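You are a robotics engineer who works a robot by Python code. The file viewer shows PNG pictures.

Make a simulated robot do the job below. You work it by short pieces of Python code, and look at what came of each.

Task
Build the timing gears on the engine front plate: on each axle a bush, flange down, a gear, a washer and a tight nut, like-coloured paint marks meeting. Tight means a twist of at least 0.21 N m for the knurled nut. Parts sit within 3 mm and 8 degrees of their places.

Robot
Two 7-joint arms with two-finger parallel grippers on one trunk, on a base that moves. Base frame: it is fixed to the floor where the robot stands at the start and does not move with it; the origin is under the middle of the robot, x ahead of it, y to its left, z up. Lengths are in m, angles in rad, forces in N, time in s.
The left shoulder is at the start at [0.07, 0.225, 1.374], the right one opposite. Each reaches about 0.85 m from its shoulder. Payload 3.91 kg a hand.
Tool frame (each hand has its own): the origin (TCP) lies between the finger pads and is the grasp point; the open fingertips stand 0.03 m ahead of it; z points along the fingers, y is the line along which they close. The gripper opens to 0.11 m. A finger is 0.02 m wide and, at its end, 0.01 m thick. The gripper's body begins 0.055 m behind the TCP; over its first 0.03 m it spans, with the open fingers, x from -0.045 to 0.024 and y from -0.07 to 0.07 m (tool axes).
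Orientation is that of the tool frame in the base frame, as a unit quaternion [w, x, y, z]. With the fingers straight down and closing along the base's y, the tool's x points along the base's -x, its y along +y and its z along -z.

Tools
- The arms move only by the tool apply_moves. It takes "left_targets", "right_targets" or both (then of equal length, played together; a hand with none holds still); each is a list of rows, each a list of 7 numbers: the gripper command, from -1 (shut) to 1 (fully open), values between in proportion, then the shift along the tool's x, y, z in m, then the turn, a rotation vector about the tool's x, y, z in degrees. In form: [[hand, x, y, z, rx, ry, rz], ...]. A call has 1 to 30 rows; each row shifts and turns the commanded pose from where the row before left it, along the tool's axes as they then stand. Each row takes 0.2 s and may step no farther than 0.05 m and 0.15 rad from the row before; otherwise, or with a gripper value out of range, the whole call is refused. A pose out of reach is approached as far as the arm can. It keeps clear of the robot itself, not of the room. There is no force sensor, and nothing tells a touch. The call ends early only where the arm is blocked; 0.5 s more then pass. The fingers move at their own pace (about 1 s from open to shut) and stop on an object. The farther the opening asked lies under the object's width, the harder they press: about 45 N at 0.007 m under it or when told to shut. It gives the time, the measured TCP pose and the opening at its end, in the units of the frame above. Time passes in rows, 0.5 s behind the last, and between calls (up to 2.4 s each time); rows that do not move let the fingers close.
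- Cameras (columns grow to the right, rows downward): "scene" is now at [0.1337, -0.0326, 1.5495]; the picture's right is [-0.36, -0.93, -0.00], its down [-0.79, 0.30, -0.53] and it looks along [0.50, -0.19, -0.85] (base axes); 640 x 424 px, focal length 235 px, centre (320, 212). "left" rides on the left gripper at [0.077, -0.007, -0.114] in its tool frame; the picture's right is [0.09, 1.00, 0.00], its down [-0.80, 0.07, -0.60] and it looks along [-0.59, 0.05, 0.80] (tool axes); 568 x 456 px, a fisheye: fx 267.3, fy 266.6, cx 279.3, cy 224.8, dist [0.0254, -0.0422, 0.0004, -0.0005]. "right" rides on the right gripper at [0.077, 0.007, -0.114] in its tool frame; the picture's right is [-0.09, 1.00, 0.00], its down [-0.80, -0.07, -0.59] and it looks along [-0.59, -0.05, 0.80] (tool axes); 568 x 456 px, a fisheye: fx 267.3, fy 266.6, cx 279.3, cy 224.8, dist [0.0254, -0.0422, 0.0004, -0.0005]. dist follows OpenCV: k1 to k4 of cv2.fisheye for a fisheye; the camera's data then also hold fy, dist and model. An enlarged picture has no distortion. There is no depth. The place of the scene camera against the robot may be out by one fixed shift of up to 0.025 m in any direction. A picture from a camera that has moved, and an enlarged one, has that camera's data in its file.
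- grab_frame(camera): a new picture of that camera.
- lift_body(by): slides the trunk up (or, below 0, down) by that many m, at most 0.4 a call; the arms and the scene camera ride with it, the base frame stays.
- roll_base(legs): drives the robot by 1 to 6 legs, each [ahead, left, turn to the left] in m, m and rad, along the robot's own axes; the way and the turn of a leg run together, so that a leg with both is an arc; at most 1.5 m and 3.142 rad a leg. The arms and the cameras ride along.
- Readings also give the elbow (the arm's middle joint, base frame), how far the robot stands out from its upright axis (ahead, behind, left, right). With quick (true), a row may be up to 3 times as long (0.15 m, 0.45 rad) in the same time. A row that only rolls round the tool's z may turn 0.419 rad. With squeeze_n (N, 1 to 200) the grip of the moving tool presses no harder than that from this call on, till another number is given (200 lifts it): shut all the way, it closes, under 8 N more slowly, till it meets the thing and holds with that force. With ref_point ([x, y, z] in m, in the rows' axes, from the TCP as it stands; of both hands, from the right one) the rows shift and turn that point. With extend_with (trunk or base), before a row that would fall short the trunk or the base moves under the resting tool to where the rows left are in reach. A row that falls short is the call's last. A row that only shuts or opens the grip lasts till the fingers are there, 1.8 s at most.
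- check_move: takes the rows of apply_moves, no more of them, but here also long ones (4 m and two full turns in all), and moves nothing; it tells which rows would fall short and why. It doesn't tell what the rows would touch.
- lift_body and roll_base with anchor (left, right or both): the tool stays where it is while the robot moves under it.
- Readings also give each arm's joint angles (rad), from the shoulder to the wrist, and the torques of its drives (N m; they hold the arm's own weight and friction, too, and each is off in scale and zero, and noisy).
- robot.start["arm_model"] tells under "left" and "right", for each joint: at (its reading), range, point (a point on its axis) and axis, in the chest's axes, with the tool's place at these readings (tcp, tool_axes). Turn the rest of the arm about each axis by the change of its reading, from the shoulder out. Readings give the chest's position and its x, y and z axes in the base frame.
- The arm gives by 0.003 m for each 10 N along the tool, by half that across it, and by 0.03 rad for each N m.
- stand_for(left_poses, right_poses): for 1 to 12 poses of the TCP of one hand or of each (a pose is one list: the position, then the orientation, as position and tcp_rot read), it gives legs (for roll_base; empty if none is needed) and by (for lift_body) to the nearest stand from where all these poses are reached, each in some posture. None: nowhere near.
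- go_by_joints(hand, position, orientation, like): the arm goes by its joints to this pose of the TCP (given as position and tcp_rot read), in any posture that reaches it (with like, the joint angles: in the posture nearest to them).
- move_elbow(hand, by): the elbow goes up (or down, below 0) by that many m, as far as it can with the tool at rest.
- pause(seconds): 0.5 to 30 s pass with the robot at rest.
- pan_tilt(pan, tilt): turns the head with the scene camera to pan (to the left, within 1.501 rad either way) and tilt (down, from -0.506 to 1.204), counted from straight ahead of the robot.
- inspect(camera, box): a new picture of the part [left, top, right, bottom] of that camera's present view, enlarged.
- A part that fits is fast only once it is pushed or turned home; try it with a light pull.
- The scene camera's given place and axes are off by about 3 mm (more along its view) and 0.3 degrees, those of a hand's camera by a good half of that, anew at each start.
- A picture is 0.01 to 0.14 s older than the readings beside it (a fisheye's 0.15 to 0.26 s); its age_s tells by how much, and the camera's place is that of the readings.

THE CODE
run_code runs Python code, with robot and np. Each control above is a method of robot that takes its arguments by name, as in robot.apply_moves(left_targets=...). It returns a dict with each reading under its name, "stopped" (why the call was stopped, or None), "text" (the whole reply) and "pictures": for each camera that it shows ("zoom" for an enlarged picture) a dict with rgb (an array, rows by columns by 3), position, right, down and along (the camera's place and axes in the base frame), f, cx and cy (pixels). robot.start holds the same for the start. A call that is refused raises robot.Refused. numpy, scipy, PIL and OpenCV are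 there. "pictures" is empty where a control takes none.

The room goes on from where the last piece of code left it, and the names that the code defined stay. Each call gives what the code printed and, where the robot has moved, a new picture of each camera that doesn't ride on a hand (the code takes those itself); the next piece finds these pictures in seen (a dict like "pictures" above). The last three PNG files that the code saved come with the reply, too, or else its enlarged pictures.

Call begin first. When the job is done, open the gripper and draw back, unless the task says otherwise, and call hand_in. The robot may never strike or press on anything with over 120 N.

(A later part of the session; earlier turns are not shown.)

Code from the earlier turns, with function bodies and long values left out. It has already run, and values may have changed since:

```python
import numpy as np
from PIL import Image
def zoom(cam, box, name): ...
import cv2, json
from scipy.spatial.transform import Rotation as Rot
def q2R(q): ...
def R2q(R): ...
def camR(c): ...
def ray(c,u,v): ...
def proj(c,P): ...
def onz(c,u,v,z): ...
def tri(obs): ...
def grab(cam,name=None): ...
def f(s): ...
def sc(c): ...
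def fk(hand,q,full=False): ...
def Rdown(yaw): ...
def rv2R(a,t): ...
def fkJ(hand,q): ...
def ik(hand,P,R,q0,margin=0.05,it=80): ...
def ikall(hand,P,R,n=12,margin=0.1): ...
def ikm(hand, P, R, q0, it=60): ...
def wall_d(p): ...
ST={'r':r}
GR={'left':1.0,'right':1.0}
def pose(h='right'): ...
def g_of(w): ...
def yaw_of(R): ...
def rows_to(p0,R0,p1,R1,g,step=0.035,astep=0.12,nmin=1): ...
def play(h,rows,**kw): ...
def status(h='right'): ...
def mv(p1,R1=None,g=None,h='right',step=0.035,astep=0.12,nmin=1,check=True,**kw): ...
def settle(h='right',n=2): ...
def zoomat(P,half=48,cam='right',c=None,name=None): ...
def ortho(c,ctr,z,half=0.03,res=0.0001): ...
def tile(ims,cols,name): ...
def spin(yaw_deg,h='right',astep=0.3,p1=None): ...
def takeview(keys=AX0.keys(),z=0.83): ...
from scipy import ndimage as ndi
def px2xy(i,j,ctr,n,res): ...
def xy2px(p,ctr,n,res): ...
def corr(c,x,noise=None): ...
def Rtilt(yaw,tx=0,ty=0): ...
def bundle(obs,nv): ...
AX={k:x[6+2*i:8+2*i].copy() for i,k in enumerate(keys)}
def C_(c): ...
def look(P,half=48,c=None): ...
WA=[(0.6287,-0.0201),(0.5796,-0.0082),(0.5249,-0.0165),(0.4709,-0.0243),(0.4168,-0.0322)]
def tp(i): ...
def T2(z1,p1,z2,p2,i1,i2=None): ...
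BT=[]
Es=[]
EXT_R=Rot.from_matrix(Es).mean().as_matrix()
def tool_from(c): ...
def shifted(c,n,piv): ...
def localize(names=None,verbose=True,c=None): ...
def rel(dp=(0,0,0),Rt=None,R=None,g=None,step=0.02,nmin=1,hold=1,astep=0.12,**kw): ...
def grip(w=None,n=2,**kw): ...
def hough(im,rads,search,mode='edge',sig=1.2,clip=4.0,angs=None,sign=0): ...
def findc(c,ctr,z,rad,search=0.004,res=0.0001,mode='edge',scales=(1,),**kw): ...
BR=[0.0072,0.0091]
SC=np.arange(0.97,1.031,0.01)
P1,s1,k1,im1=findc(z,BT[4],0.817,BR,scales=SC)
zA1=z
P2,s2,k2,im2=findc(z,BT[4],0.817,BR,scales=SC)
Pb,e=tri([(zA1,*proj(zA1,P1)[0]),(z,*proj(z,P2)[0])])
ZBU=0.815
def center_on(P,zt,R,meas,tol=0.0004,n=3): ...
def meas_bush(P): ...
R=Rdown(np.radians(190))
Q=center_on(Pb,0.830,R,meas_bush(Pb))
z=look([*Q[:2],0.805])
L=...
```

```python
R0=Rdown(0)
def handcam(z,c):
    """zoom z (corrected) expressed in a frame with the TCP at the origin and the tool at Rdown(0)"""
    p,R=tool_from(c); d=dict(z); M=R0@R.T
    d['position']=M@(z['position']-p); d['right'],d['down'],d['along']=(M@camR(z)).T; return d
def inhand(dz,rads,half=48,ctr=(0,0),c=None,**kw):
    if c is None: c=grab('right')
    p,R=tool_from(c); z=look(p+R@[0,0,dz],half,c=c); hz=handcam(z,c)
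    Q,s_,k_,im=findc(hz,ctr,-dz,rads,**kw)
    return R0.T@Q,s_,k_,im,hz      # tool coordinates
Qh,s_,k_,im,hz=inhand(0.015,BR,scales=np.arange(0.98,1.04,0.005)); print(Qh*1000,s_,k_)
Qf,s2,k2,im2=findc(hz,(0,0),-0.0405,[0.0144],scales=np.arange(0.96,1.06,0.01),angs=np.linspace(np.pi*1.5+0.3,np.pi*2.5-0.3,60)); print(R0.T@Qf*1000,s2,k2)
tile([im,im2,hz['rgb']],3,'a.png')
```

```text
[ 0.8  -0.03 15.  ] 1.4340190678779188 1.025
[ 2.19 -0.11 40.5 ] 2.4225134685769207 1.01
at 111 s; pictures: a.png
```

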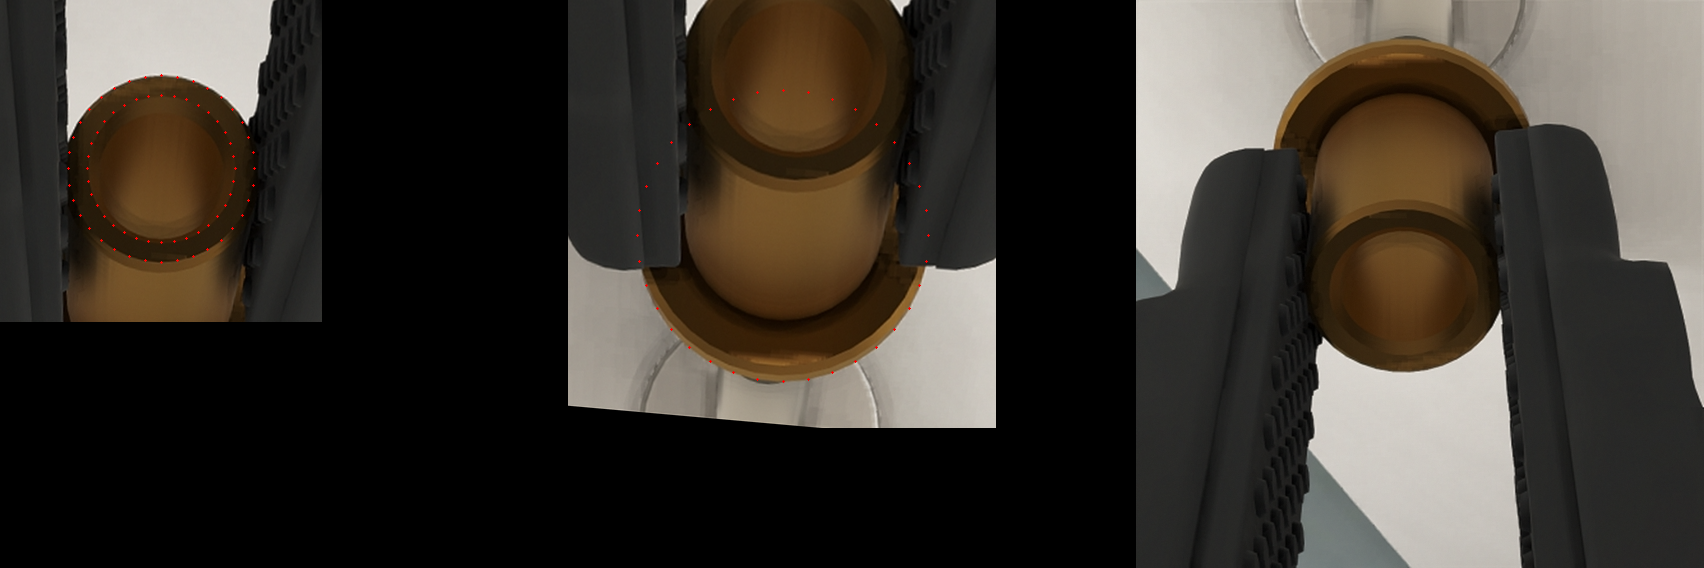

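```python
def lookL(P,L,half=48): return shifted(look(P,half,c=L['c']),L['n'],L['piv'])
VB=[]
for P,yw in [((0.55,-0.16,0.93),190),((0.56,-0.16,0.92),250),((0.55,-0.17,0.93),130),((0.52,-0.16,0.93),50)]:
    spin(yw); mv(P,Rdown(np.radians(yw))); settle()
    L=localize(); VB.append((L,[lookL([*BT[i][:2],0.805],L) for i in range(4)],[lookL([*WA[i],0.798],L) for i in range(5)]))
vis=[]
for i in range(4):
    o=[];ks=[]
    for L,zs,_ in VB:
        Q,s_,k_,im=findc(zs[i],BT[i],0.816,BR,scales=np.arange(0.99,1.03,0.005)); vis.append(im)
        if s_>1.8: o.append((zs[i],*proj(zs[i],Q)[0])); ks.append((round(k_,3),round(s_,1)))
    if len(o)>1: print(i,tri(o),ks)
tile(vis,4,'a.png')
```

```text
loc [('Ct', 0.7), ('Cb', 0.6), ('LRt', 0.5), ('LRb', 0.3), ('LLt', 0.3), ('LLb', 0.6)] d [-0.44 -0.46 -0.11  0.75 -0.31  0.3 ]
  loc [] d [0. 0. 0. 0. 0. 0.]
  loc [('S2b', 0.6), ('S1t', 0.3), ('S1b', 0.2), ('Ct', 1.3), ('Cb', 0.6), ('LLt', 0.3), ('LLb', 0.1)] d [-0.12  0.48 -0.32 -1.29  0.77  0.28]
  loc [('S1t', 0.6), ('S1b', 0.3), ('Ct', 0.3), ('Cb', 0.3), ('LRb', 1.0), ('LLt', 0.3), ('LLb', 0.2)] d [ 0.    0.    0.54  0.21 -0.73 -0.31]
0 (array([ 0.6411, -0.0644,  0.8157]), array([0.0004, 0.0007, 0.0006])) [(np.float64(1.01), np.float64(3.6)), (np.float64(1.005), np.float64(3.6)), (np.float64(1.005), np.float64(3.0))]
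1 (array([ 0.5661, -0.0577,  0.8156]), array([0.0006, 0.0009, 0.0006])) [(np.float64(1.015), np.float64(3.6)), (np.float64(1.005), np.float64(3.7)), (np.float64(1.005), np.float64(3.3))]
2 (array([ 0.5191, -0.0628,  0.8143]), array([0.0007, 0.0011, 0.0004])) [(np.float64(1.01), np.float64(3.3)), (np.float64(1.005), np.float64(3.4)), (np.float64(1.01), np.float64(3.4))]
3 (array([ 0.4787, -0.0877,  0.8144]), array([0.0006, 0.0013, 0.0004, 0.0004])) [(np.float64(1.01), np.float64(3.0)), (np.float64(1.005), np.float64(3.0)), (np.float64(1.005), np.float64(2.8)), (np.float64(1.01), np.float64(3.6))]
at 123 s; pictures: scene, a.png
```

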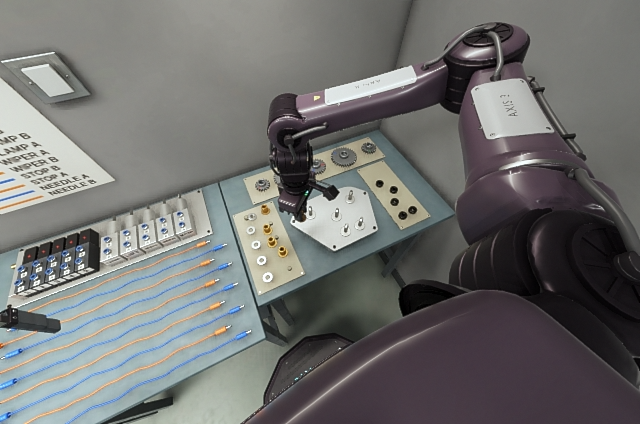

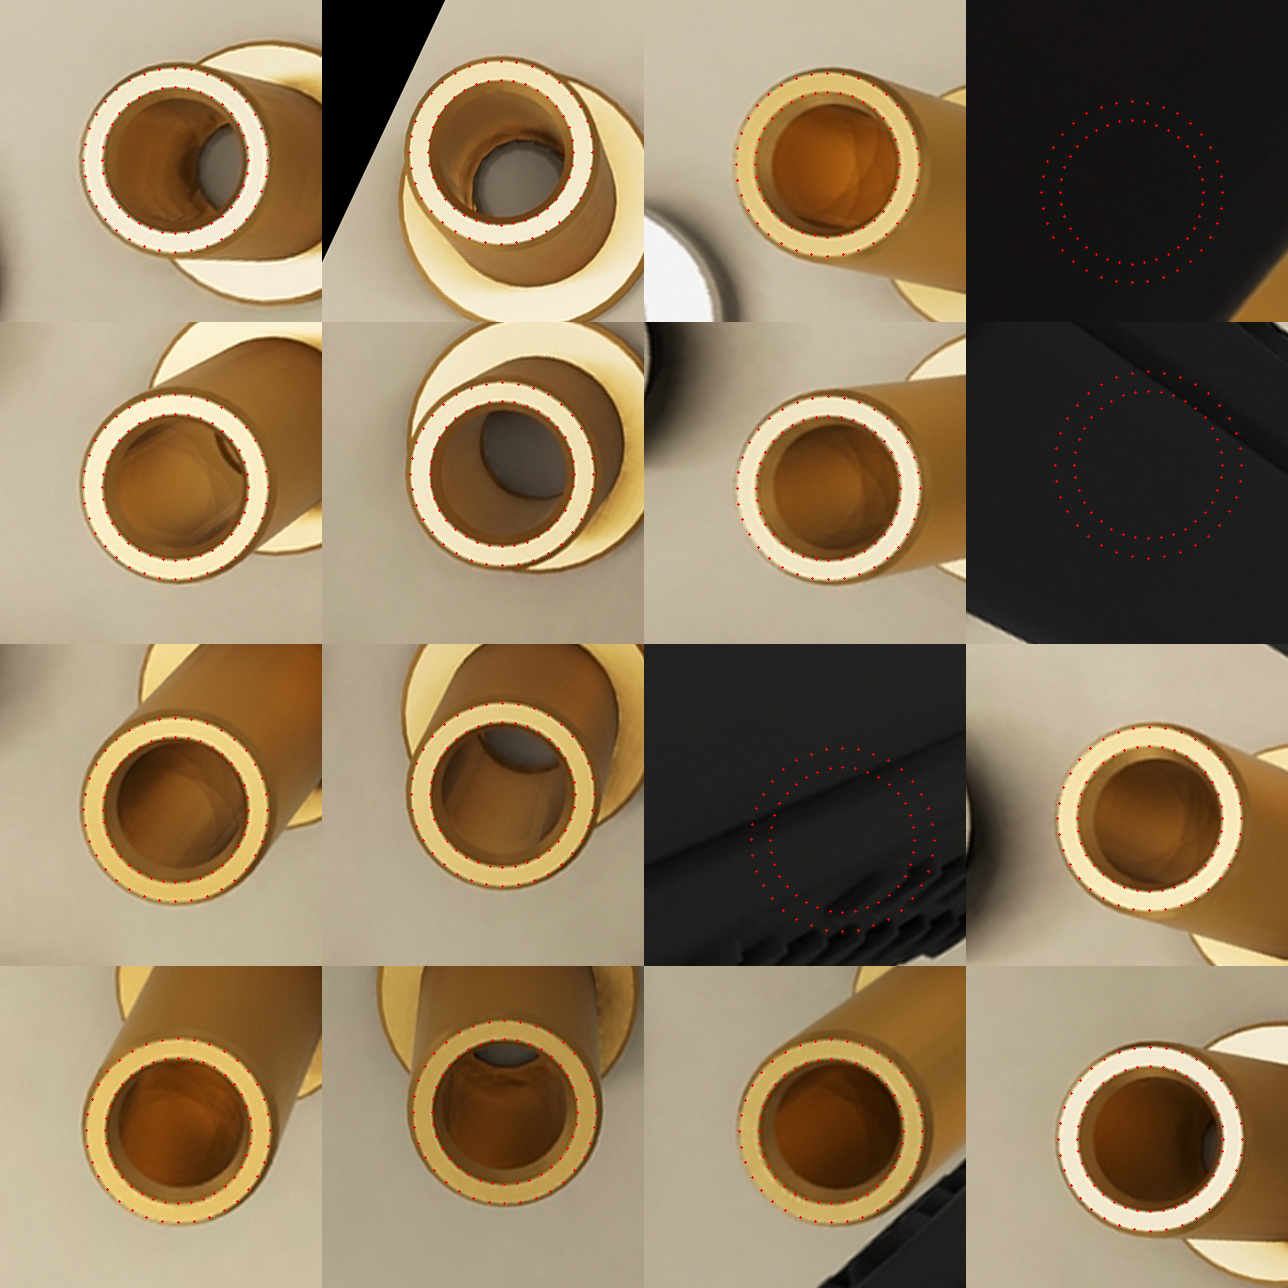

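```python
from scipy.optimize import minimize
def gradfield(im,sig=1.3):
    g=np.log(im.astype(np.float32)+25)
    return [(ndi.gaussian_filter(g[...,k],sig,order=(1,0)),ndi.gaussian_filter(g[...,k],sig,order=(0,1))) for k in range(3)]
def edge_score(G,uv,nrm,clip=0.01):
    s=0
    for gi,gj in G:
        a=ndi.map_coordinates(gj,[uv[:,1],uv[:,0]],order=1); b=ndi.map_coordinates(gi,[uv[:,1],uv[:,0]],order=1)
        s=s+np.abs(a*nrm[:,0]+b*nrm[:,1])-np.abs(-a*nrm[:,1]+b*nrm[:,0])
    return np.arcsinh(np.maximum(s/3,0)/clip).mean()
def circ(c,P,r,th):
    d=np.c_[np.cos(th),np.sin(th),0*th]; uv=proj(c,P+r*d); t=proj(c,P+r*np.c_[np.cos(th+1e-3),np.sin(th+1e-3),0*th])-uv
    t/=np.linalg.norm(t,axis=1)[:,None]; return uv,np.c_[t[:,1],-t[:,0]]
TH=np.linspace(0,2*np.pi,180,endpoint=False)
def fit3d(cams,P0,model,freez=True,sig=1.3):
    """model: list of (radius, dz, thetas); fits the centre"""
    Gs=[gradfield(c['rgb'],sig) for c in cams]; P0=np.array(P0,float); dv=np.array(cams[0]['position'])-P0; dv/=dv[2]
    def Pof(x): return P0+1e-3*(np.r_[x[:2],0]+(dv*x[2]*(3 if len(cams)==1 else 1) if freez else 0))
    def f(x): return -np.mean([edge_score(G,*circ(c,Pof(x)+[0,0,dz],r,th)) for c,G in zip(cams,Gs) for r,dz,th in model])
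    best=min((minimize(f,x0,method='Nelder-Mead',options=dict(xatol=0.005,fatol=1e-4,initial_simplex=np.array(x0)+np.r_[np.zeros((1,3)),np.eye(3)*0.15])) for x0 in ([0,0,0],[0,0,0.5],[0,0,-0.5])),key=lambda s:s.fun)
    return Pof(best.x),-best.fun
def radprof(c,P,rs,th=TH):
    G=gradfield(c['rgb'],1.0); return np.array([edge_score(G,*circ(c,P,r,th)) for r in rs])
def peaks(rs,s):
    out=[]
    for i in range(1,len(s)-1):
        if s[i]>s[i-1] and s[i]>=s[i+1] and s[i]>0.45*s.max(): out.append((round(rs[i]*1000,2),round(s[i],1)))
    return [(float(a),float(b)) for a,b in out]
rs=np.arange(0.0055,0.0105,0.00002)
for i,vs in [(0,(0,2)),(1,(0,2)),(2,(0,3)),(3,(0,2,3))]:
    o=[]
    for j in vs:
        z=VB[j][1][i]; Q,*_=findc(z,BT[i],0.816,BR,scales=(1.007,)); o.append((z,*proj(z,Q)[0]))
    P,e=tri(o); print(i,P,e,[peaks(rs,radprof(q[0],onz(*q,P[2]),rs)) for q in o]); BT[i]=P
Ph=R0@Qh
print(peaks(rs,radprof(hz,Ph,rs)))
```

```text
0 [ 0.6411 -0.0632  0.8136] [0.0001 0.0001] [[(7.32, 4.2), (9.3, 3.9), (9.84, 2.7)], [(7.32, 3.9), (9.24, 3.2), (9.64, 2.5)]]
1 [ 0.5652 -0.0565  0.8138] [0.0001 0.0001] [[(7.32, 4.2), (9.3, 3.9), (9.7, 2.6)], [(7.28, 4.2), (9.26, 3.6), (9.66, 2.2)]]
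2 [ 0.5186 -0.0626  0.8145] [0.0002 0.0002] [[(7.32, 4.1), (9.22, 3.5), (9.62, 2.7), (9.88, 2.3)], [(7.28, 4.1), (9.24, 3.7), (9.62, 2.3)]]
3 [ 0.4783 -0.0875  0.8146] [0.0002 0.0002 0.0001] [[(7.32, 4.0), (9.24, 3.3)], [(7.28, 4.0), (9.22, 3.2), (9.96, 2.0)], [(6.06, 2.0), (6.12, 2.0), (7.28, 4.3), (9.26, 3.9), (9.66, 2.5)]]
[(7.32, 1.8), (9.34, 3.1)]
at 123 s; pictures: none, as the robot has not moved
```

```python
def align(xy,off,z,R,tol=0.0003,n=4,names=None,ztol=0.0008,verbose=False,gain=0.85):
    for i in range(n+1):
        L=localize(names,verbose=verbose); Pp=L['p']+L['R']@off
        d=np.r_[np.array(xy)-Pp[:2],z-L['p'][2]]
        print('  k',L['k'],'err',(d*1000).round(2),'tilt',(L['R'][:2,2]*1000).round(1),'yaw %.2f'%np.degrees(yaw_of(L['R'])))
        if (np.linalg.norm(d[:2])<tol and abs(d[2])<ztol) or i==n: break
        big=np.linalg.norm(Rot.from_matrix(R@L['R'].T).as_rotvec())>0.007
        if np.linalg.norm(d)<0.003: d=d*gain
        if big:
            d=d+np.r_[((L['R']-R)@off)[:2],0]
        rel(d,R if big else None,L['R'],step=0.012,hold=2)
    return L
def descend(xy,off,zs,names=None,lag=0.002,step=0.005,L=None):
    for z in zs:
        if L is None: L=localize(names,verbose=False)
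        Pp=L['p']+L['R']@off; d=np.r_[np.clip(0.7*(np.array(xy)-Pp[:2]),-0.0008,0.0008),z-L['p'][2]]
        if not rel(d,None,L['R'],step=step,hold=2): return None
        L=localize(names,verbose=False); Pp=L['p']+L['R']@off
        print('  z %.4f (aim %.4f) k %d err'%(L['p'][2],z,L['k']),((np.array(xy)-Pp[:2])*1000).round(2),'tilt',(L['R'][:2,2]*1000).round(1),'tq',ST['r']['right_joint torques'],'w',ST['r']['right_gripper_width'])
        if L['p'][2]-z>lag: print('  LAG'); return None
    return L
R=Rdown(np.radians(160)); spin(160); mv([*AX['LL'],0.90],R); settle()
off=np.array([0.0008,0,0.043])
L=align(AX['LL'],off,0.894,R)
L=descend(AX['LL'],off,[0.888,0.882],L=L)
Qh2,s_,k_,im,hz=inhand(0.015,BR,scales=(1.02,)); print(Qh2*1000)
grab('right','a.png'); Image.fromarray(hz['rgb']).save('b.png')
```

```text
k 6 err [ 3.01  2.57 -6.02] tilt [-3.1  1.6] yaw 159.82
  k 5 err [-0.39 -1.05  0.01] tilt [-2.7  0.7] yaw 159.72
  k 5 err [-0.22 -0.73 -0.2 ] tilt [-3.   0.5] yaw 159.73
  k 6 err [-0.27  0.65 -0.32] tilt [-3.1  0.8] yaw 159.85
  k 6 err [-0.43 -0.08  0.37] tilt [-3.7  1.8] yaw 159.81
  z 0.8882 (aim 0.8880) k 5 err [0.68 0.33] tilt [-3.3  1.8] tq [15.4, -1.92, 6.99, -0.04, 0.07, -0.05, 0.13] w 0.0188
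  z 0.8823 (aim 0.8820) k 6 err [0.22 0.21] tilt [-3.4  1.6] tq [15.94, -1.71, 6.98, 0.09, 0.04, -0.05, 0.14] w 0.0188
[ 0.82 -0.11 15.  ]
at 132 s; pictures: scene, a.png, b.png
```

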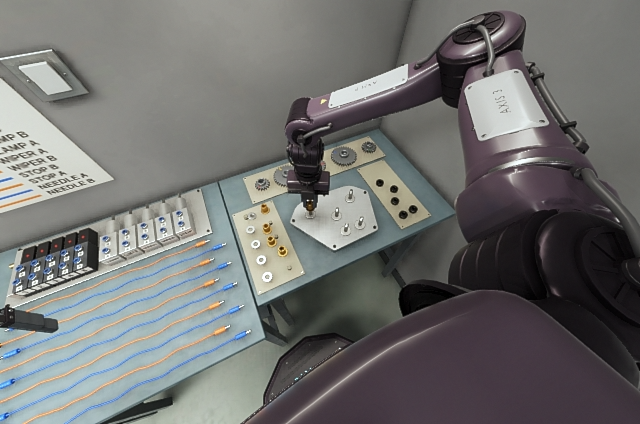

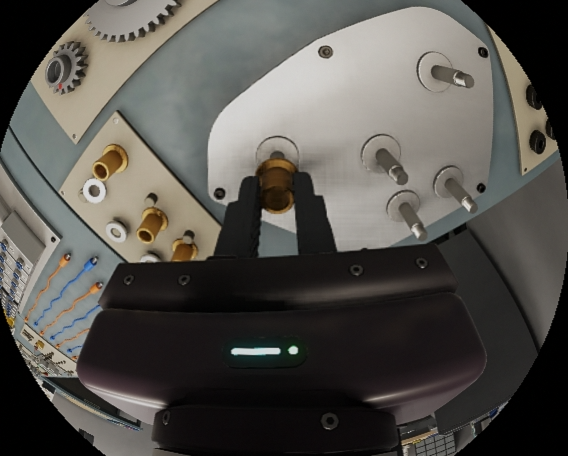

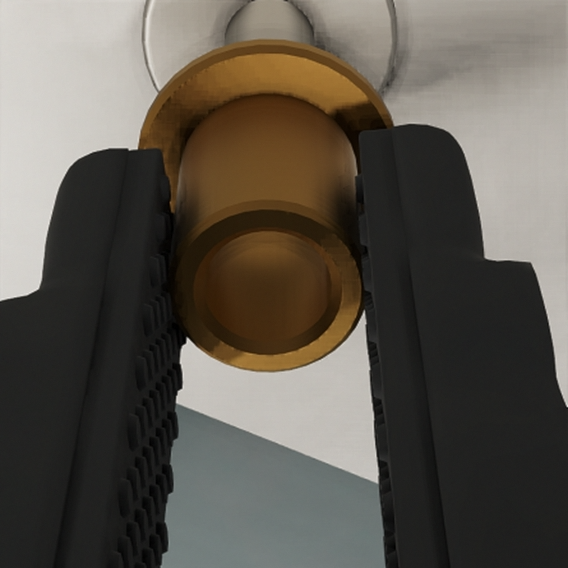

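```python
L=descend(AX['LL'],off,[0.878,0.874,0.866,0.857,0.849,0.8462],L=L)
Qh2,s_,k_,im,hz=inhand(0.015,BR,scales=(1.02,)); print(Qh2*1000)
Image.fromarray(hz['rgb']).save('b.png')
```

```text
z 0.8776 (aim 0.8780) k 7 err [ 0.02 -0.19] tilt [-3.1  1.2] tq [16.09, -1.33, 7.06, 0.31, 0.16, -0.02, 0.08] w 0.0188
  z 0.8744 (aim 0.8740) k 5 err [-0.4   0.27] tilt [-3.3  1.7] tq [15.27, -1.13, 6.8, 0.26, 0.12, -0.11, 0.16] w 0.0188
  z 0.8659 (aim 0.8660) k 6 err [0.12 0.04] tilt [-2.9  1.5] tq [16.01, -1.04, 6.98, 0.57, 0.06, 0.08, 0.14] w 0.0188
  z 0.8564 (aim 0.8570) k 6 err [0.34 0.1 ] tilt [-2.1 -0.1] tq [16.19, -0.93, 6.73, 0.54, 0.07, 0.05, 0.12] w 0.0188
  z 0.8494 (aim 0.8490) k 4 err [ 0.07 -0.1 ] tilt [-2. -0.] tq [15.08, -0.91, 6.7, 0.85, 0.08, 0.12, 0.09] w 0.0188
  z 0.8480 (aim 0.8462) k 4 err [0.04 0.16] tilt [-3.   0.6] tq [15.04, -1.23, 6.09, -0.19, 0.19, -0.18, 0.1] w 0.0188
[ 0.76 -0.11 15.  ]
at 136 s; pictures: scene, b.png
```

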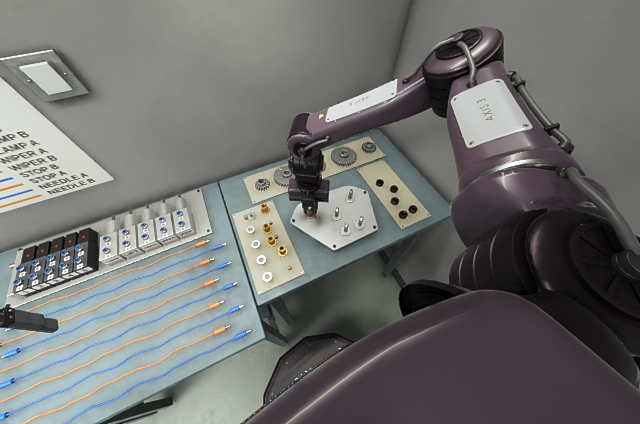

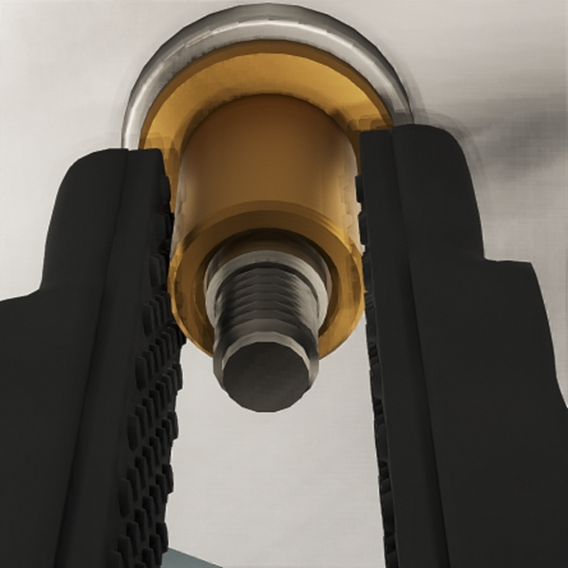

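```python
rel([0,0,0.0008],hold=0); grip(0.036,2); rel([0,0,0.045],step=0.015); settle()
o=[]
for yw in (160,280,60):
    spin(yw); mv([*AX['LL'],0.90],Rdown(np.radians(yw))); settle()
    L=localize(); z=lookL([*AX['LL'],0.825],L); o.append(z)
tile([q['rgb'] for q in o],3,'a.png')
P,s_=fit3d(o,[*AX['LL'],0.8325],[(0.00925,0,TH),(0.0073,0,TH)]); print(P,P[:2]-AX['LL'],s_)
tile([ortho(q,AX['LL'],P[2],0.02) for q in o],3,'b.png')
```

```text
loc [('S2t', 0.7), ('Ct', 0.3), ('Cb', 0.7), ('LRt', 0.7), ('LRb', 0.8), ('LLt', 0.4), ('LLb', 0.5)] d [-0.22 -0.12 -0.07 -0.1  -0.81 -0.6 ]
  loc [('S1t', 0.4), ('LLt', 0.9), ('LLb', 1.1)] d [-0.25  0.11  0.33 -0.45 -0.36  0.08]
  loc [('Ct', 0.3), ('Cb', 0.7), ('LRt', 0.4), ('LRb', 0.5), ('LLt', 0.7), ('LLb', 0.3)] d [-0.25 -0.11  0.48 -0.36  0.26  0.16]
[ 0.5744 -0.2016  0.8327] [-0.0002  0.    ] 2.2716907101747457
at 148 s; pictures: scene, a.png, b.png
```

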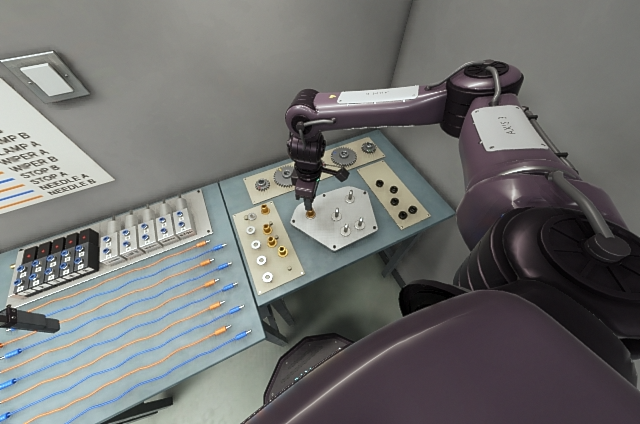

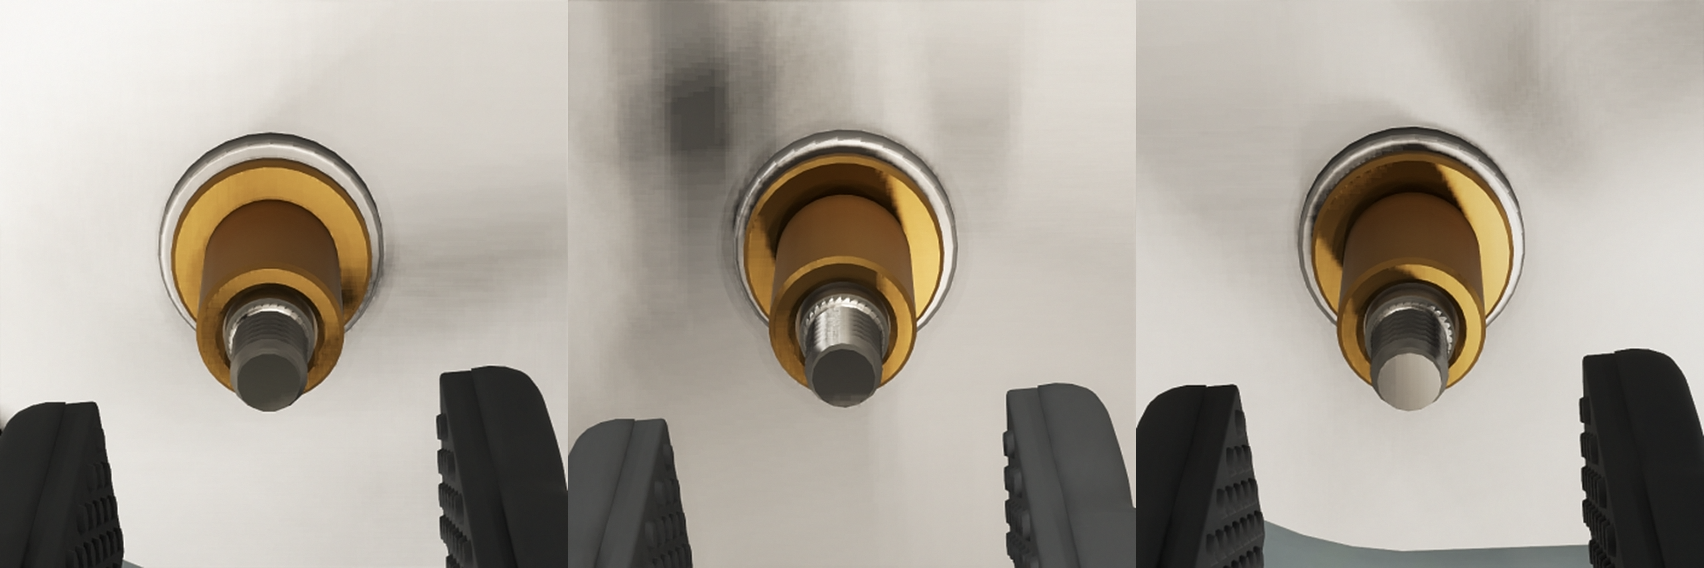

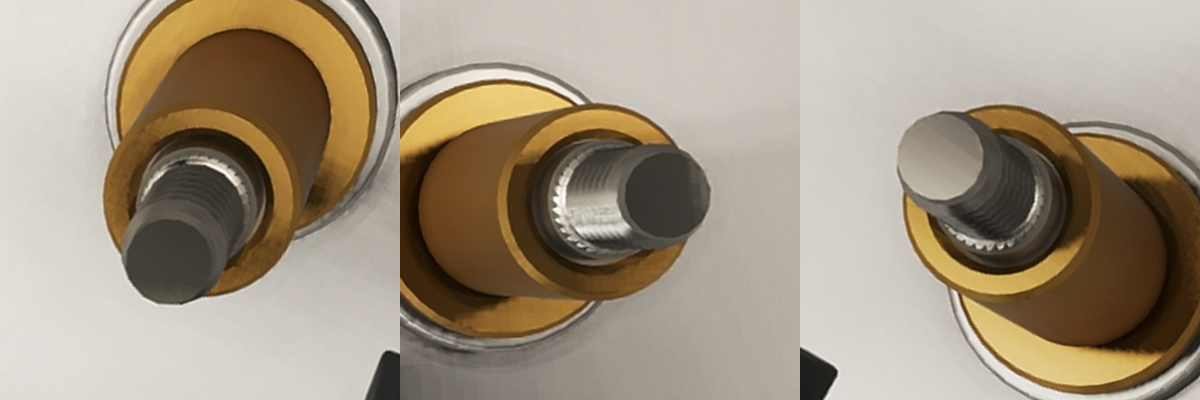

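```python
ZBU=0.8145; BMOD=[(0.00925,0,TH),(0.0073,0,TH)]
def pick_bush(P,yw=190):
    R=Rdown(np.radians(yw)); p,_=pose()
    if p[2]<0.895: rel([0,0,0.90-p[2]])
    GR['right']=g_of(0.04); spin(yw); mv([*P[:2],0.90],R); mv([*P[:2],0.852],R,step=0.02); settle()
    Q=center_on(P,0.830,R,meas_bush(P),tol=0.0007,n=3)
    w=grip(None,3,squeeze_n=25); print('  width',w)
    if not 0.017<w<0.0205: return None
    rel([0,0,0.02],step=0.007,hold=0); rel([0,0,0.055],step=0.025,hold=2)
    Qh,s_,k_,im,hz=inhand(0.0155,[0.0073,0.00925],scales=(1.0,))
    Pf,s2=fit3d([hz],R0@Qh,BMOD); print('  inhand',(Qh*1000).round(2),round(s_,2),((R0.T@Pf)*1000).round(2),round(s2,2))
    ST['im']=im
    return np.array([Qh[0],Qh[1],0.0455])
def place_bush(k,off,yw):
    R=Rdown(np.radians(yw)); spin(yw); mv([*AX[k],0.905],R); settle()
    L=align(AX[k],off,0.897,R,tol=0.0005)
    L=descend(AX[k],off,[0.890,0.884,0.879,0.874,0.863,0.853,0.8487],L=L)
    if L is None: return False
    Qh,s_,k_,im,hz=inhand(0.0155,[0.0073,0.00925]); print('  inhand end',(Qh*1000).round(2)); ST['hz']=hz
    if np.linalg.norm(Qh[:2]-off[:2])>0.001: return False
    grip(0.034,2); rel([0,0,0.05],step=0.017); return True
off=pick_bush(BT[3]); Image.fromarray(ST['im']).save('a.png')
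if off is not None and np.linalg.norm(off[:2])<0.003:
    print(place_bush('C',off,140)); Image.fromarray(ST['hz']['rgb']).save('b.png')
grab('right','c.png')
```

```text
off [  1.62   1.98 -21.01]
  off [0.44 0.12 0.06]
  width 0.0191
  inhand [-0.23 -0.14 15.5 ] 1.3 [-0.28 -0.15 15.58] 2.18
  k 8 err [ 1.41  1.53 -5.89] tilt [0.1 6.9] yaw 139.98
  k 8 err [-0.56 -1.03 -0.88] tilt [0.3 7.2] yaw 139.92
  k 8 err [ 0.22 -0.73  0.32] tilt [-5.1 -1.6] yaw 139.96
  k 8 err [ 0.58 -0.06  0.34] tilt [-3.6 -1. ] yaw 140.00
  k 8 err [-0.19  0.67  0.19] tilt [-5.5 -1.3] yaw 140.01
  z 0.8907 (aim 0.8900) k 8 err [-0.5  -0.56] tilt [-4.1 -2.8] tq [11.93, 0.15, 7.29, 1.51, 0.13, -0.06, 0.1] w 0.0191
  z 0.8843 (aim 0.8840) k 8 err [0.49 0.64] tilt [-4.6 -0.6] tq [12.83, 0.24, 7.48, 1.52, -0.04, -0.05, 0.17] w 0.0191
  z 0.8793 (aim 0.8790) k 8 err [-0.74 -0.01] tilt [-4.1 -1.9] tq [12.15, 0.23, 7.48, 1.41, 0.21, -0.06, 0.13] w 0.0191
  z 0.8735 (aim 0.8740) k 7 err [0.15 0.14] tilt [-5.  -0.9] tq [12.23, -0.38, 7.12, 1.29, 0.09, -0.04, 0.14] w 0.0191
  z 0.8631 (aim 0.8630) k 7 err [-0.36 -0.22] tilt [-4.4 -3.2] tq [12.78, 0.08, 7.47, 1.99, 0.38, 0.09, 0.12] w 0.0191
  z 0.8525 (aim 0.8530) k 7 err [-0.32 -0.23] tilt [-2.3 -1.6] tq [12.94, 0.27, 7.53, 2.23, 0.54, 0.16, 0.14] w 0.0191
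  z 0.8492 (aim 0.8487) k 5 err [ 0.22 -0.05] tilt [-3.9 -1. ] tq [12.11, 0.7, 6.9, 1.5, 0.07, -0.12, 0.18] w 0.0191
  inhand end [-0.14 -0.15 15.5 ]
True
at 175 s; pictures: scene, a.png, b.png, c.png
```

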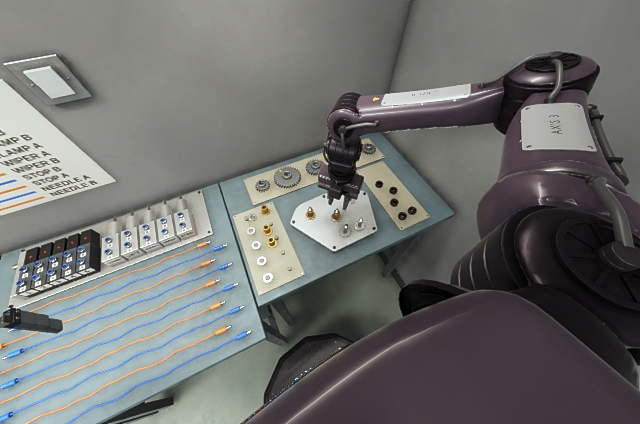

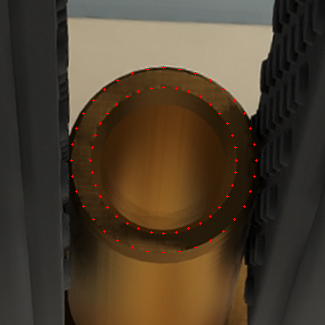

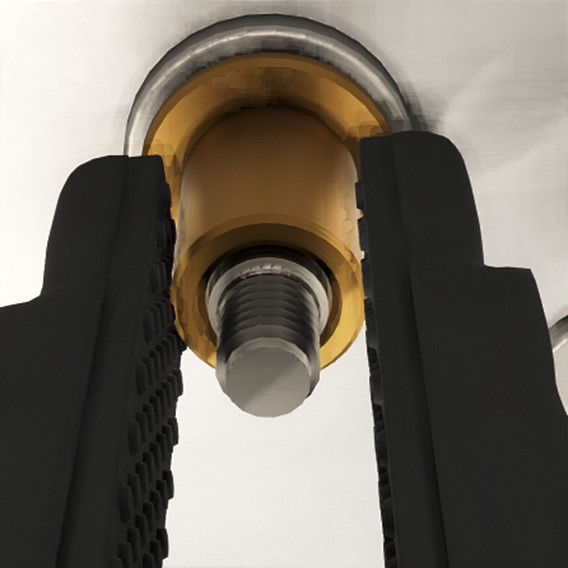

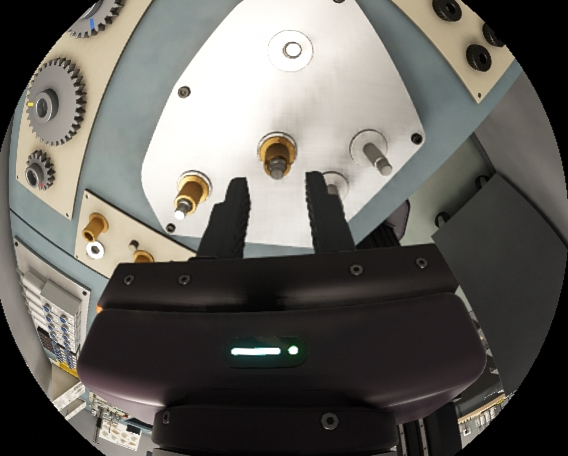

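```python
ims=[]
for i,k,yw in [(2,'S1',190),(1,'S2',200)]:
    off=pick_bush(BT[i]); ims.append(ST['im'])
    if off is None or np.linalg.norm(off[:2])>0.003: print('halt'); break
    ok=place_bush(k,off,yw); print(k,ok); ims.append(ST['hz']['rgb'])
    if not ok: break
tile(ims,4,'a.png'); grab('right','c.png'); status()
```

```text
off [  0.82   0.29 -21.1 ]
  off [ 3.64 -0.07 -0.41]
  off [-3.12 -0.39  0.28]
  width 0.0192
  inhand [-1.02 -0.18 15.5 ] 1.53 [-0.91 -0.16 15.31] 2.47
  k 8 err [ 0.81  0.8  -6.43] tilt [-0.5  2.3] yaw -169.94
  k 9 err [-0.57 -0.49 -0.8 ] tilt [-0.8  4.3] yaw -169.95
  k 9 err [ 0.2  -1.76  0.05] tilt [0.6 3.9] yaw -169.94
  k 9 err [-0.51 -0.35 -0.42] tilt [-1.2  4.4] yaw -169.95
  k 9 err [-0.21  0.11  0.49] tilt [-1.3  4.1] yaw -169.99
  z 0.8903 (aim 0.8900) k 8 err [-0.16  0.26] tilt [-1.6  4.1] tq [10.37, 0.51, 6.93, 2.23, -0.02, -0.05, 0.17] w 0.0192
  z 0.8837 (aim 0.8840) k 7 err [0.46 0.3 ] tilt [-1.8  4.9] tq [10.18, 0.7, 6.87, 2.31, 0.05, -0.05, 0.13] w 0.0192
  z 0.8794 (aim 0.8790) k 8 err [ 0.5  -0.49] tilt [-0.2  4.6] tq [9.28, 0.69, 6.31, 2.5, 0.11, 0.06, 0.11] w 0.0192
  z 0.8738 (aim 0.8740) k 8 err [ 0.06 -0.  ] tilt [0.5 5.6] tq [9.87, 0.27, 5.81, 2.23, -0.43, 0.14, 0.13] w 0.0192
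  z 0.8634 (aim 0.8630) k 8 err [ 0.07 -0.05] tilt [-2.2  4.9] tq [10.62, 0.67, 6.64, 2.31, 0.02, 0.0, 0.14] w 0.0192
  z 0.8526 (aim 0.8530) k 8 err [ 0.1  -0.09] tilt [0.3 3.9] tq [10.0, 1.46, 6.44, 2.7, 0.0, -0.03, 0.13] w 0.0192
  z 0.8487 (aim 0.8487) k 9 err [-0.36 -0.06] tilt [-1.   2.8] tq [10.49, 1.26, 6.46, 2.24, 0.13, -0.09, 0.11] w 0.0192
  inhand end [-1.02 -0.16 15.5 ]
S1 True
  off [  1.21   2.3  -22.22]
  off [3.93 1.29 1.69]
  off [-2.48 -1.13 -1.69]
  width 0.0191
  inhand [-0.81 -0.13 15.5 ] 1.48 [-0.75 -0.11 15.4 ] 2.49
  k 9 err [ 3.31  1.9  -8.07] tilt [-2.5  1.7] yaw -160.23
  k 8 err [-0.46 -0.59 -0.08] tilt [0.2 1.5] yaw -160.21
  k 8 err [ 0.14  0.35 -0.45] tilt [-0.9  1.4] yaw -160.21
  z 0.8899 (aim 0.8900) k 8 err [ 0.26 -0.04] tilt [-1.2  1.9] tq [8.42, -1.49, 6.89, 1.51, 0.12, -0.06, 0.1] w 0.0191
  z 0.8843 (aim 0.8840) k 7 err [-0.01  0.14] tilt [-3.2  1.7] tq [8.39, -1.45, 6.77, 1.59, 0.14, -0.04, 0.11] w 0.0191
  z 0.8787 (aim 0.8790) k 7 err [ 0.03 -0.23] tilt [-2.7  3. ] tq [9.34, -0.45, 6.87, 2.03, -0.01, -0.05, 0.13] w 0.0191
  z 0.8741 (aim 0.8740) k 7 err [ 0.1  -0.27] tilt [-2.6  2.4] tq [9.2, -0.35, 6.84, 1.98, 0.1, -0.08, 0.11] w 0.0191
  z 0.8638 (aim 0.8630) k 8 err [-0.04  0.36] tilt [-1.8  1.9] tq [8.02, 0.46, 5.73, 1.36, -0.41, -0.13, 0.12] w 0.0191
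  z 0.8523 (aim 0.8530) k 8 err [-0.03  0.35] tilt [-2.   2.4] tq [8.84, 0.17, 5.7, 1.64, -0.61, -0.14, 0.12] w 0.0191
  z 0.8487 (aim 0.8487) k 8 err [-0.59  0.12] tilt [-3.2  2.8] tq [9.71, 0.4, 6.78, 2.13, 0.01, -0.14, 0.17] w 0.0191
  inhand end [-0.83 -0.14 15.5 ]
S2 True
right p [ 0.4935 -0.3372  0.8979] yaw -160.2 tilt [-0.0027  0.0036] w 0.034 q [ 1.61  1.46 -1.98  2.01 -1.22 -0.15 -1.05] el [ 0.323 -0.545  1.264] tq [8.04, -1.55, 6.52, 1.39, 0.14, 0.0, 0.15] chest [ 0.033 -0.098  1.27 ]
at 227 s; pictures: scene, c.png
```

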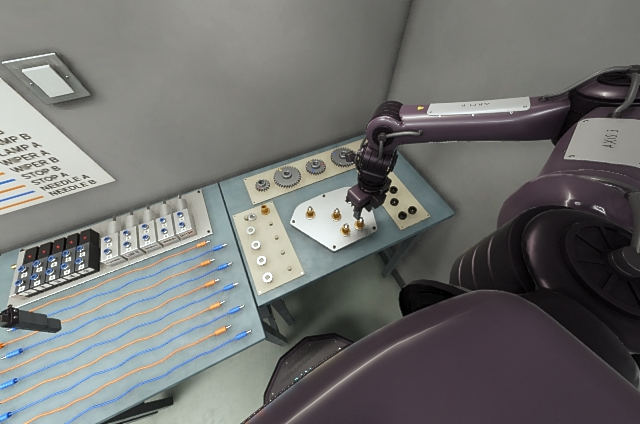

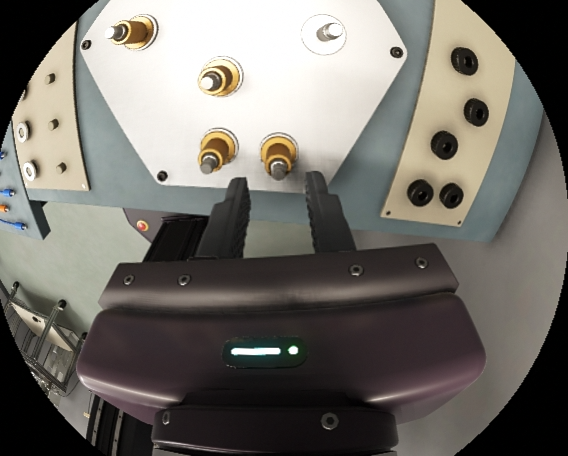

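```python
def findm(c,P0,model,search=0.003,sig=1.5,stepm=0.0002,draw=True):
    G=gradfield(c['rgb'],sig); P0=np.array(P0,float)
    base=[circ(c,P0+[0,0,dz],r,th[::2]) for r,dz,th in model]
    dX=[(circ(c,P0+[1e-3,0,dz],r,th[::2])[0]-b[0])/1e-3 for (r,dz,th),b in zip(model,base)]
    dY=[(circ(c,P0+[0,1e-3,dz],r,th[::2])[0]-b[0])/1e-3 for (r,dz,th),b in zip(model,base)]
    uv=np.vstack([b[0] for b in base]); nr=np.vstack([b[1] for b in base]); dX=np.vstack(dX); dY=np.vstack(dY)
    t=np.arange(-search,search+1e-9,stepm); X,Y=[a.ravel() for a in np.meshgrid(t,t)]
    U=uv[None]+X[:,None,None]*dX[None]+Y[:,None,None]*dY[None]; s=0
    for gi,gj in G:
        a=ndi.map_coordinates(gj,[U[...,1],U[...,0]],order=1); b=ndi.map_coordinates(gi,[U[...,1],U[...,0]],order=1)
        s=s+np.abs(a*nr[:,0]+b*nr[:,1])-np.abs(-a*nr[:,1]+b*nr[:,0])
    s=np.arcsinh(np.maximum(s/3,0)/0.01).mean(1); k=s.argmax(); P1=P0+[X[k],Y[k],0]
    f=lambda x:-np.mean([edge_score(G,*circ(c,P1+[x[0]*1e-3,x[1]*1e-3,dz],r,th)) for r,dz,th in model])
    o=minimize(f,[0,0],method='Nelder-Mead',options=dict(xatol=0.005,fatol=1e-4,initial_simplex=[[0,0],[0.1,0],[0,0.1]]))
    P=P1+[o.x[0]*1e-3,o.x[1]*1e-3,0]
    return P,-o.fun,(drawm(c,P,model) if draw else None)
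def drawm(c,P,model,im=None,col=(255,0,0)):
    im=c['rgb'].copy() if im is None else im
    for r,dz,th in model:
        for u,v in circ(c,np.array(P)+[0,0,dz],r,th[::4])[0]: cv2.circle(im,(int(round(u)),int(round(v))),1,col,-1)
    return im
def meas_bush(P):
    def m(c):
        z=look([*P[:2],0.81],c=c); Q,s_,im=findm(z,[*P[:2],ZBU],BMOD,search=0.0025); ST['im']=im; return Q
    return m
off=pick_bush(BT[0]); ims=[ST['im']]
if off is not None and np.linalg.norm(off[:2])<0.003:
    ok=place_bush('LR',off,60); print(ok); ims.append(ST['hz']['rgb'])
tile(ims,2,'a.png'); grab('right','c.png'); status()
```

```text
off [  2.12   1.64 -23.03]
  off [ 0.91  0.39 -0.43]
  off [ 0.44 -0.86  1.47]
  width 0.0193
  inhand [-0.29 -0.09 15.5 ] 1.32 [-0.75 -0.11 16.26] 2.3
  k 7 err [ 0.94 -0.83 -7.23] tilt [3. 3.] yaw 59.73
  k 7 err [ 0.6   0.06 -0.26] tilt [3.5 2.5] yaw 59.66
  k 7 err [-0.41 -0.13  0.81] tilt [1.8 3.6] yaw 60.21
  k 7 err [-0.09  0.98 -0.43] tilt [1.9 1.9] yaw 60.12
  k 7 err [ 0.46  0.21 -0.28] tilt [1.6 3.9] yaw 60.19
  z 0.8896 (aim 0.8900) k 7 err [ 0.04 -0.71] tilt [2.5 1. ] tq [12.94, 0.65, 7.74, 1.07, 0.09, -0.01, 0.13] w 0.0193
  z 0.8840 (aim 0.8840) k 6 err [0.02 0.05] tilt [1.  2.4] tq [12.75, 0.86, 7.55, 0.95, 0.04, -0.1, 0.14] w 0.0193
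  z 0.8796 (aim 0.8790) k 6 err [0.28 0.54] tilt [1.4 2.5] tq [12.23, 0.52, 7.44, 1.12, 0.11, -0.01, 0.13] w 0.0193
  z 0.8733 (aim 0.8740) k 7 err [0.37 0.63] tilt [-2.4 -2.3] tq [12.75, -0.8, 7.99, 1.07, 0.64, 0.25, 0.16] w 0.0193
  z 0.8634 (aim 0.8630) k 7 err [0.35 0.5 ] tilt [-2.8 -3.1] tq [13.42, -0.37, 8.23, 1.26, 0.9, 0.26, 0.14] w 0.0193
  z 0.8537 (aim 0.8530) k 7 err [0.32 0.54] tilt [-5.3 -4.4] tq [13.9, -1.03, 8.58, 0.86, 1.45, 0.13, 0.11] w 0.0193
  z 0.8496 (aim 0.8487) k 6 err [0.28 0.34] tilt [-1.3 -3. ] tq [13.03, -1.09, 7.86, 1.96, 1.45, 0.44, 0.13] w 0.0193
  inhand end [-0.25 -0.16 15.5 ]
True
right p [ 0.5957 -0.3418  0.8981] yaw 60.1 tilt [-0.002   0.0035] w 0.0339 q [ 1.49  1.24 -1.82  1.59 -1.25 -0.03  1.22] el [ 0.376 -0.509  1.253] tq [12.1, -0.16, 7.57, 0.41, 0.02, 0.04, 0.11] chest [ 0.034 -0.097  1.268]
at 257 s; pictures: scene, a.png, c.png
```

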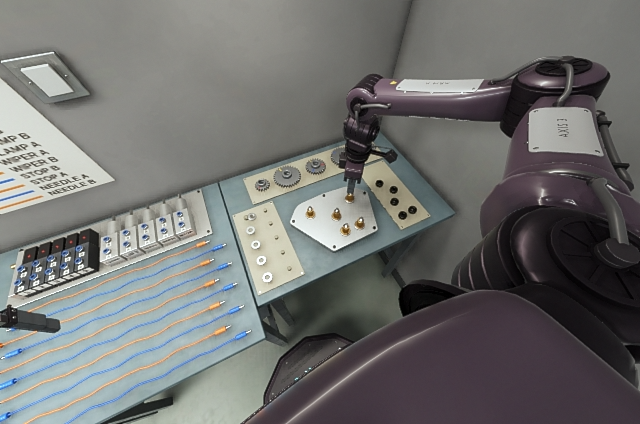

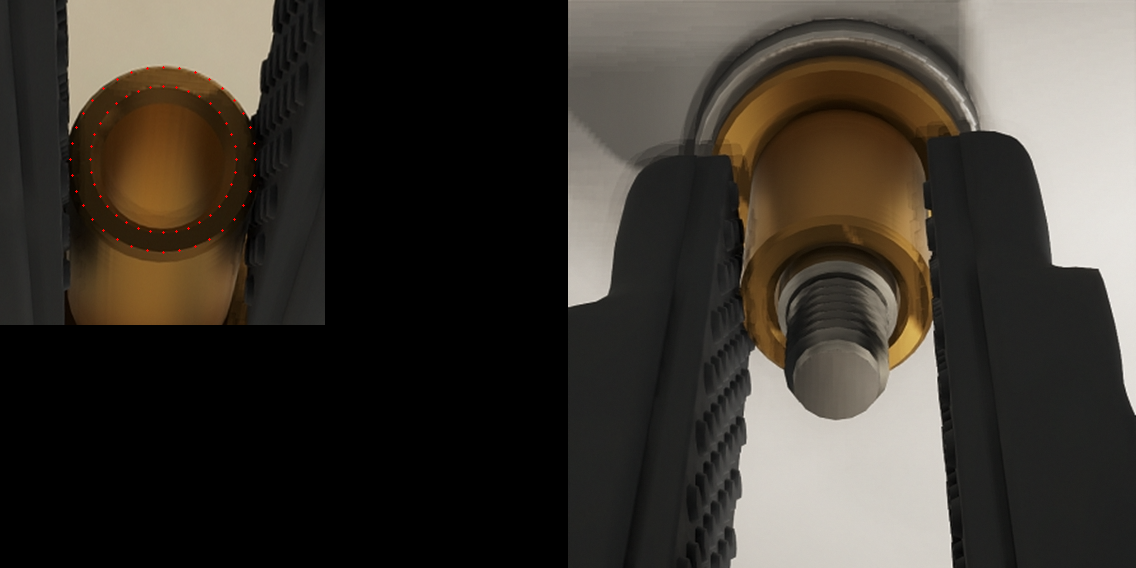

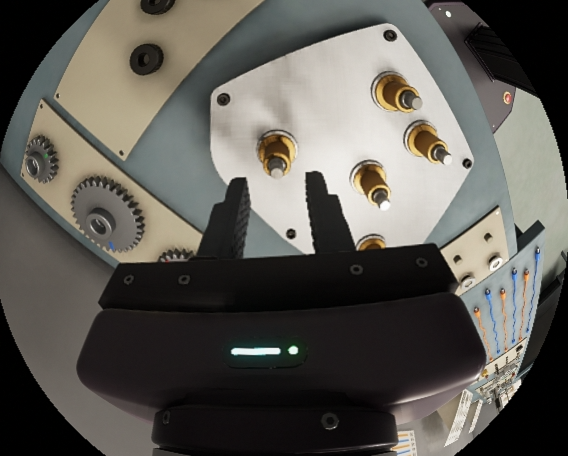

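```python
SCR={'k0':(0.4702,-0.379),'k1':(0.4455,-0.2387),'k2':(0.605,-0.404),'k3':(0.6355,-0.266),'k4':(0.566,-0.143)}
def blob(z,P,half=0.012,res=0.0001):
    im=ortho(z,P,P[2],half,res); g=ndi.gaussian_filter(im.astype(np.float32).mean(2),1.0); n=len(g)
    I,J=np.indices(g.shape); rr=np.hypot(I-n/2,J-n/2)*res
    bg=np.percentile(g[(rr>0.007)&(rr<0.0095)],70); m=g<0.5*bg
    m=ndi.binary_opening(ndi.binary_fill_holes(ndi.binary_closing(m,iterations=3)),iterations=12); lab,nl=ndi.label(m)
    if nl==0: return None,im
    k=max(range(1,nl+1),key=lambda k:((lab==k)&(rr<0.005)).sum()); mm=lab==k
    h=cv2.convexHull(np.argwhere(mm)[:,::-1].astype(np.int32)); M=cv2.moments(h); A=M['m00']*res*res*1e6
    vis=im.copy(); cv2.polylines(vis,[h],True,(255,0,0),1); cv2.putText(vis,'%.0f'%A,(2,14),0,0.5,(255,0,0),1)
    if not 75<A<150 or mm.sum()<0.96*M['m00'] or rr[mm].max()>half*0.95 or bg<70: return None,vis
    return np.r_[px2xy(M['m01']/M['m00'],M['m10']/M['m00'],P,n,res),P[2]],vis
VS=[]
for P,yw in [((0.55,-0.28,0.93),60),((0.55,-0.28,0.93),120),((0.53,-0.27,0.93),180),((0.53,-0.29,0.93),235),((0.55,-0.29,0.93),290),((0.60,-0.28,0.93),10)]:
    spin(yw); mv(P,Rdown(np.radians(yw))); settle()
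    L=localize(); VS.append((L,{k:lookL([*SCR[k],0.803],L) for k in SCR},{k:lookL([*AX[k],0.825],L) for k in AX}))
vis=[]; SCP={}
for k in SCR:
    o=[]
    for L,zs,_ in VS:
        Q,im=blob(zs[k],np.r_[SCR[k],0.802]); vis.append(im)
        if Q is not None: o.append((zs[k],*proj(zs[k],Q)[0]))
    if len(o)>1: SCP[k],e=tri(o); print(k,SCP[k],(e*1000).round(2))
tile(vis,6,'a.png')
for k in AX:
    o=[]
    for L,_,zs in VS:
        Q,s_,_=findm(zs[k],[*AX[k],0.8327],BMOD,search=0.001,draw=False)
        if s_>1.9: o.append((zs[k],*proj(zs[k],Q)[0]))
    P,e=tri(o); print('bush',k,P,(P[:2]-AX[k])*1000,(e*1000).round(2))
```

```text
loc [('S2t', 0.5), ('S2b', 0.7), ('S1t', 0.7), ('S1b', 0.4), ('Ct', 0.2), ('Cb', 1.1), ('LRt', 0.3), ('LRb', 1.4), ('LLt', 0.3)] d [-0.05 -0.4   0.39 -0.22 -1.1   0.65]
  loc [('S2t', 1.3), ('S2b', 1.5), ('S1t', 1.0), ('S1b', 3.1), ('Ct', 0.9), ('Cb', 0.7), ('LRt', 0.3), ('LRb', 0.4)] d [ 0.2   0.2   0.42 -0.2   0.04  0.73]
  loc [('S2t', 1.4), ('S2b', 3.6), ('S1t', 1.6), ('Ct', 2.1), ('Cb', 0.4), ('LRt', 0.9), ('LRb', 1.1), ('LLt', 0.6), ('LLb', 0.7)] d [-0.12 -0.16  0.03  0.86 -0.25  0.92]
  loc [('S2t', 0.3), ('Ct', 0.5), ('Cb', 0.8), ('LRt', 0.8), ('LRb', 1.1), ('LLt', 0.8), ('LLb', 0.1)] d [-0.01 -0.17  0.35  1.03  0.58  1.01]
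  loc [('S2t', 0.8), ('S1t', 0.2), ('S1b', 1.7), ('Ct', 0.7), ('Cb', 1.0), ('LLt', 0.7), ('LLb', 0.3)] d [-0.38  0.31  0.7  -0.6  -0.43  1.04]
  loc [('S2t', 0.4), ('S2b', 0.8), ('S1b', 0.2), ('Ct', 0.5), ('Cb', 0.2), ('LRt', 0.6), ('LRb', 0.7), ('LLt', 0.3), ('LLb', 0.7)] d [-0.3  -0.27  0.54  0.59  0.63 -0.21]
k0 [ 0.4695 -0.3789  0.8018] [0.11 0.06 0.09 0.12 0.   0.15]
k1 [ 0.4449 -0.2386  0.8017] [0.05 0.19 0.11 0.07]
k2 [ 0.6042 -0.4036  0.8019] [0.06 0.08 0.06 0.02 0.11]
k3 [ 0.6344 -0.2662  0.8023] [0.05 0.08 0.03 0.02 0.1 ]
k4 [ 0.5661 -0.1433  0.802 ] [0.08 0.04 0.06 0.09]
bush S2 [ 0.4921 -0.338   0.8326] [0.2127 0.314 ] [0.03 0.06 0.09 0.09 0.02 0.01]
bush S1 [ 0.4848 -0.2879  0.8326] [0.3485 0.2304] [0.02 0.03 0.01 0.05]
bush C [ 0.5434 -0.2793  0.8327] [-0.2997  0.1298] [0.06 0.06 0.04 0.05 0.07 0.05]
bush LR [ 0.5959 -0.3447  0.8327] [0.2567 0.319 ] [0.06 0.03 0.12 0.08 0.05]
bush LL [ 0.5744 -0.2017  0.8328] [-0.1994 -0.0699] [0.02 0.03 0.06 0.04 0.01]
at 275 s; pictures: scene, a.png
```

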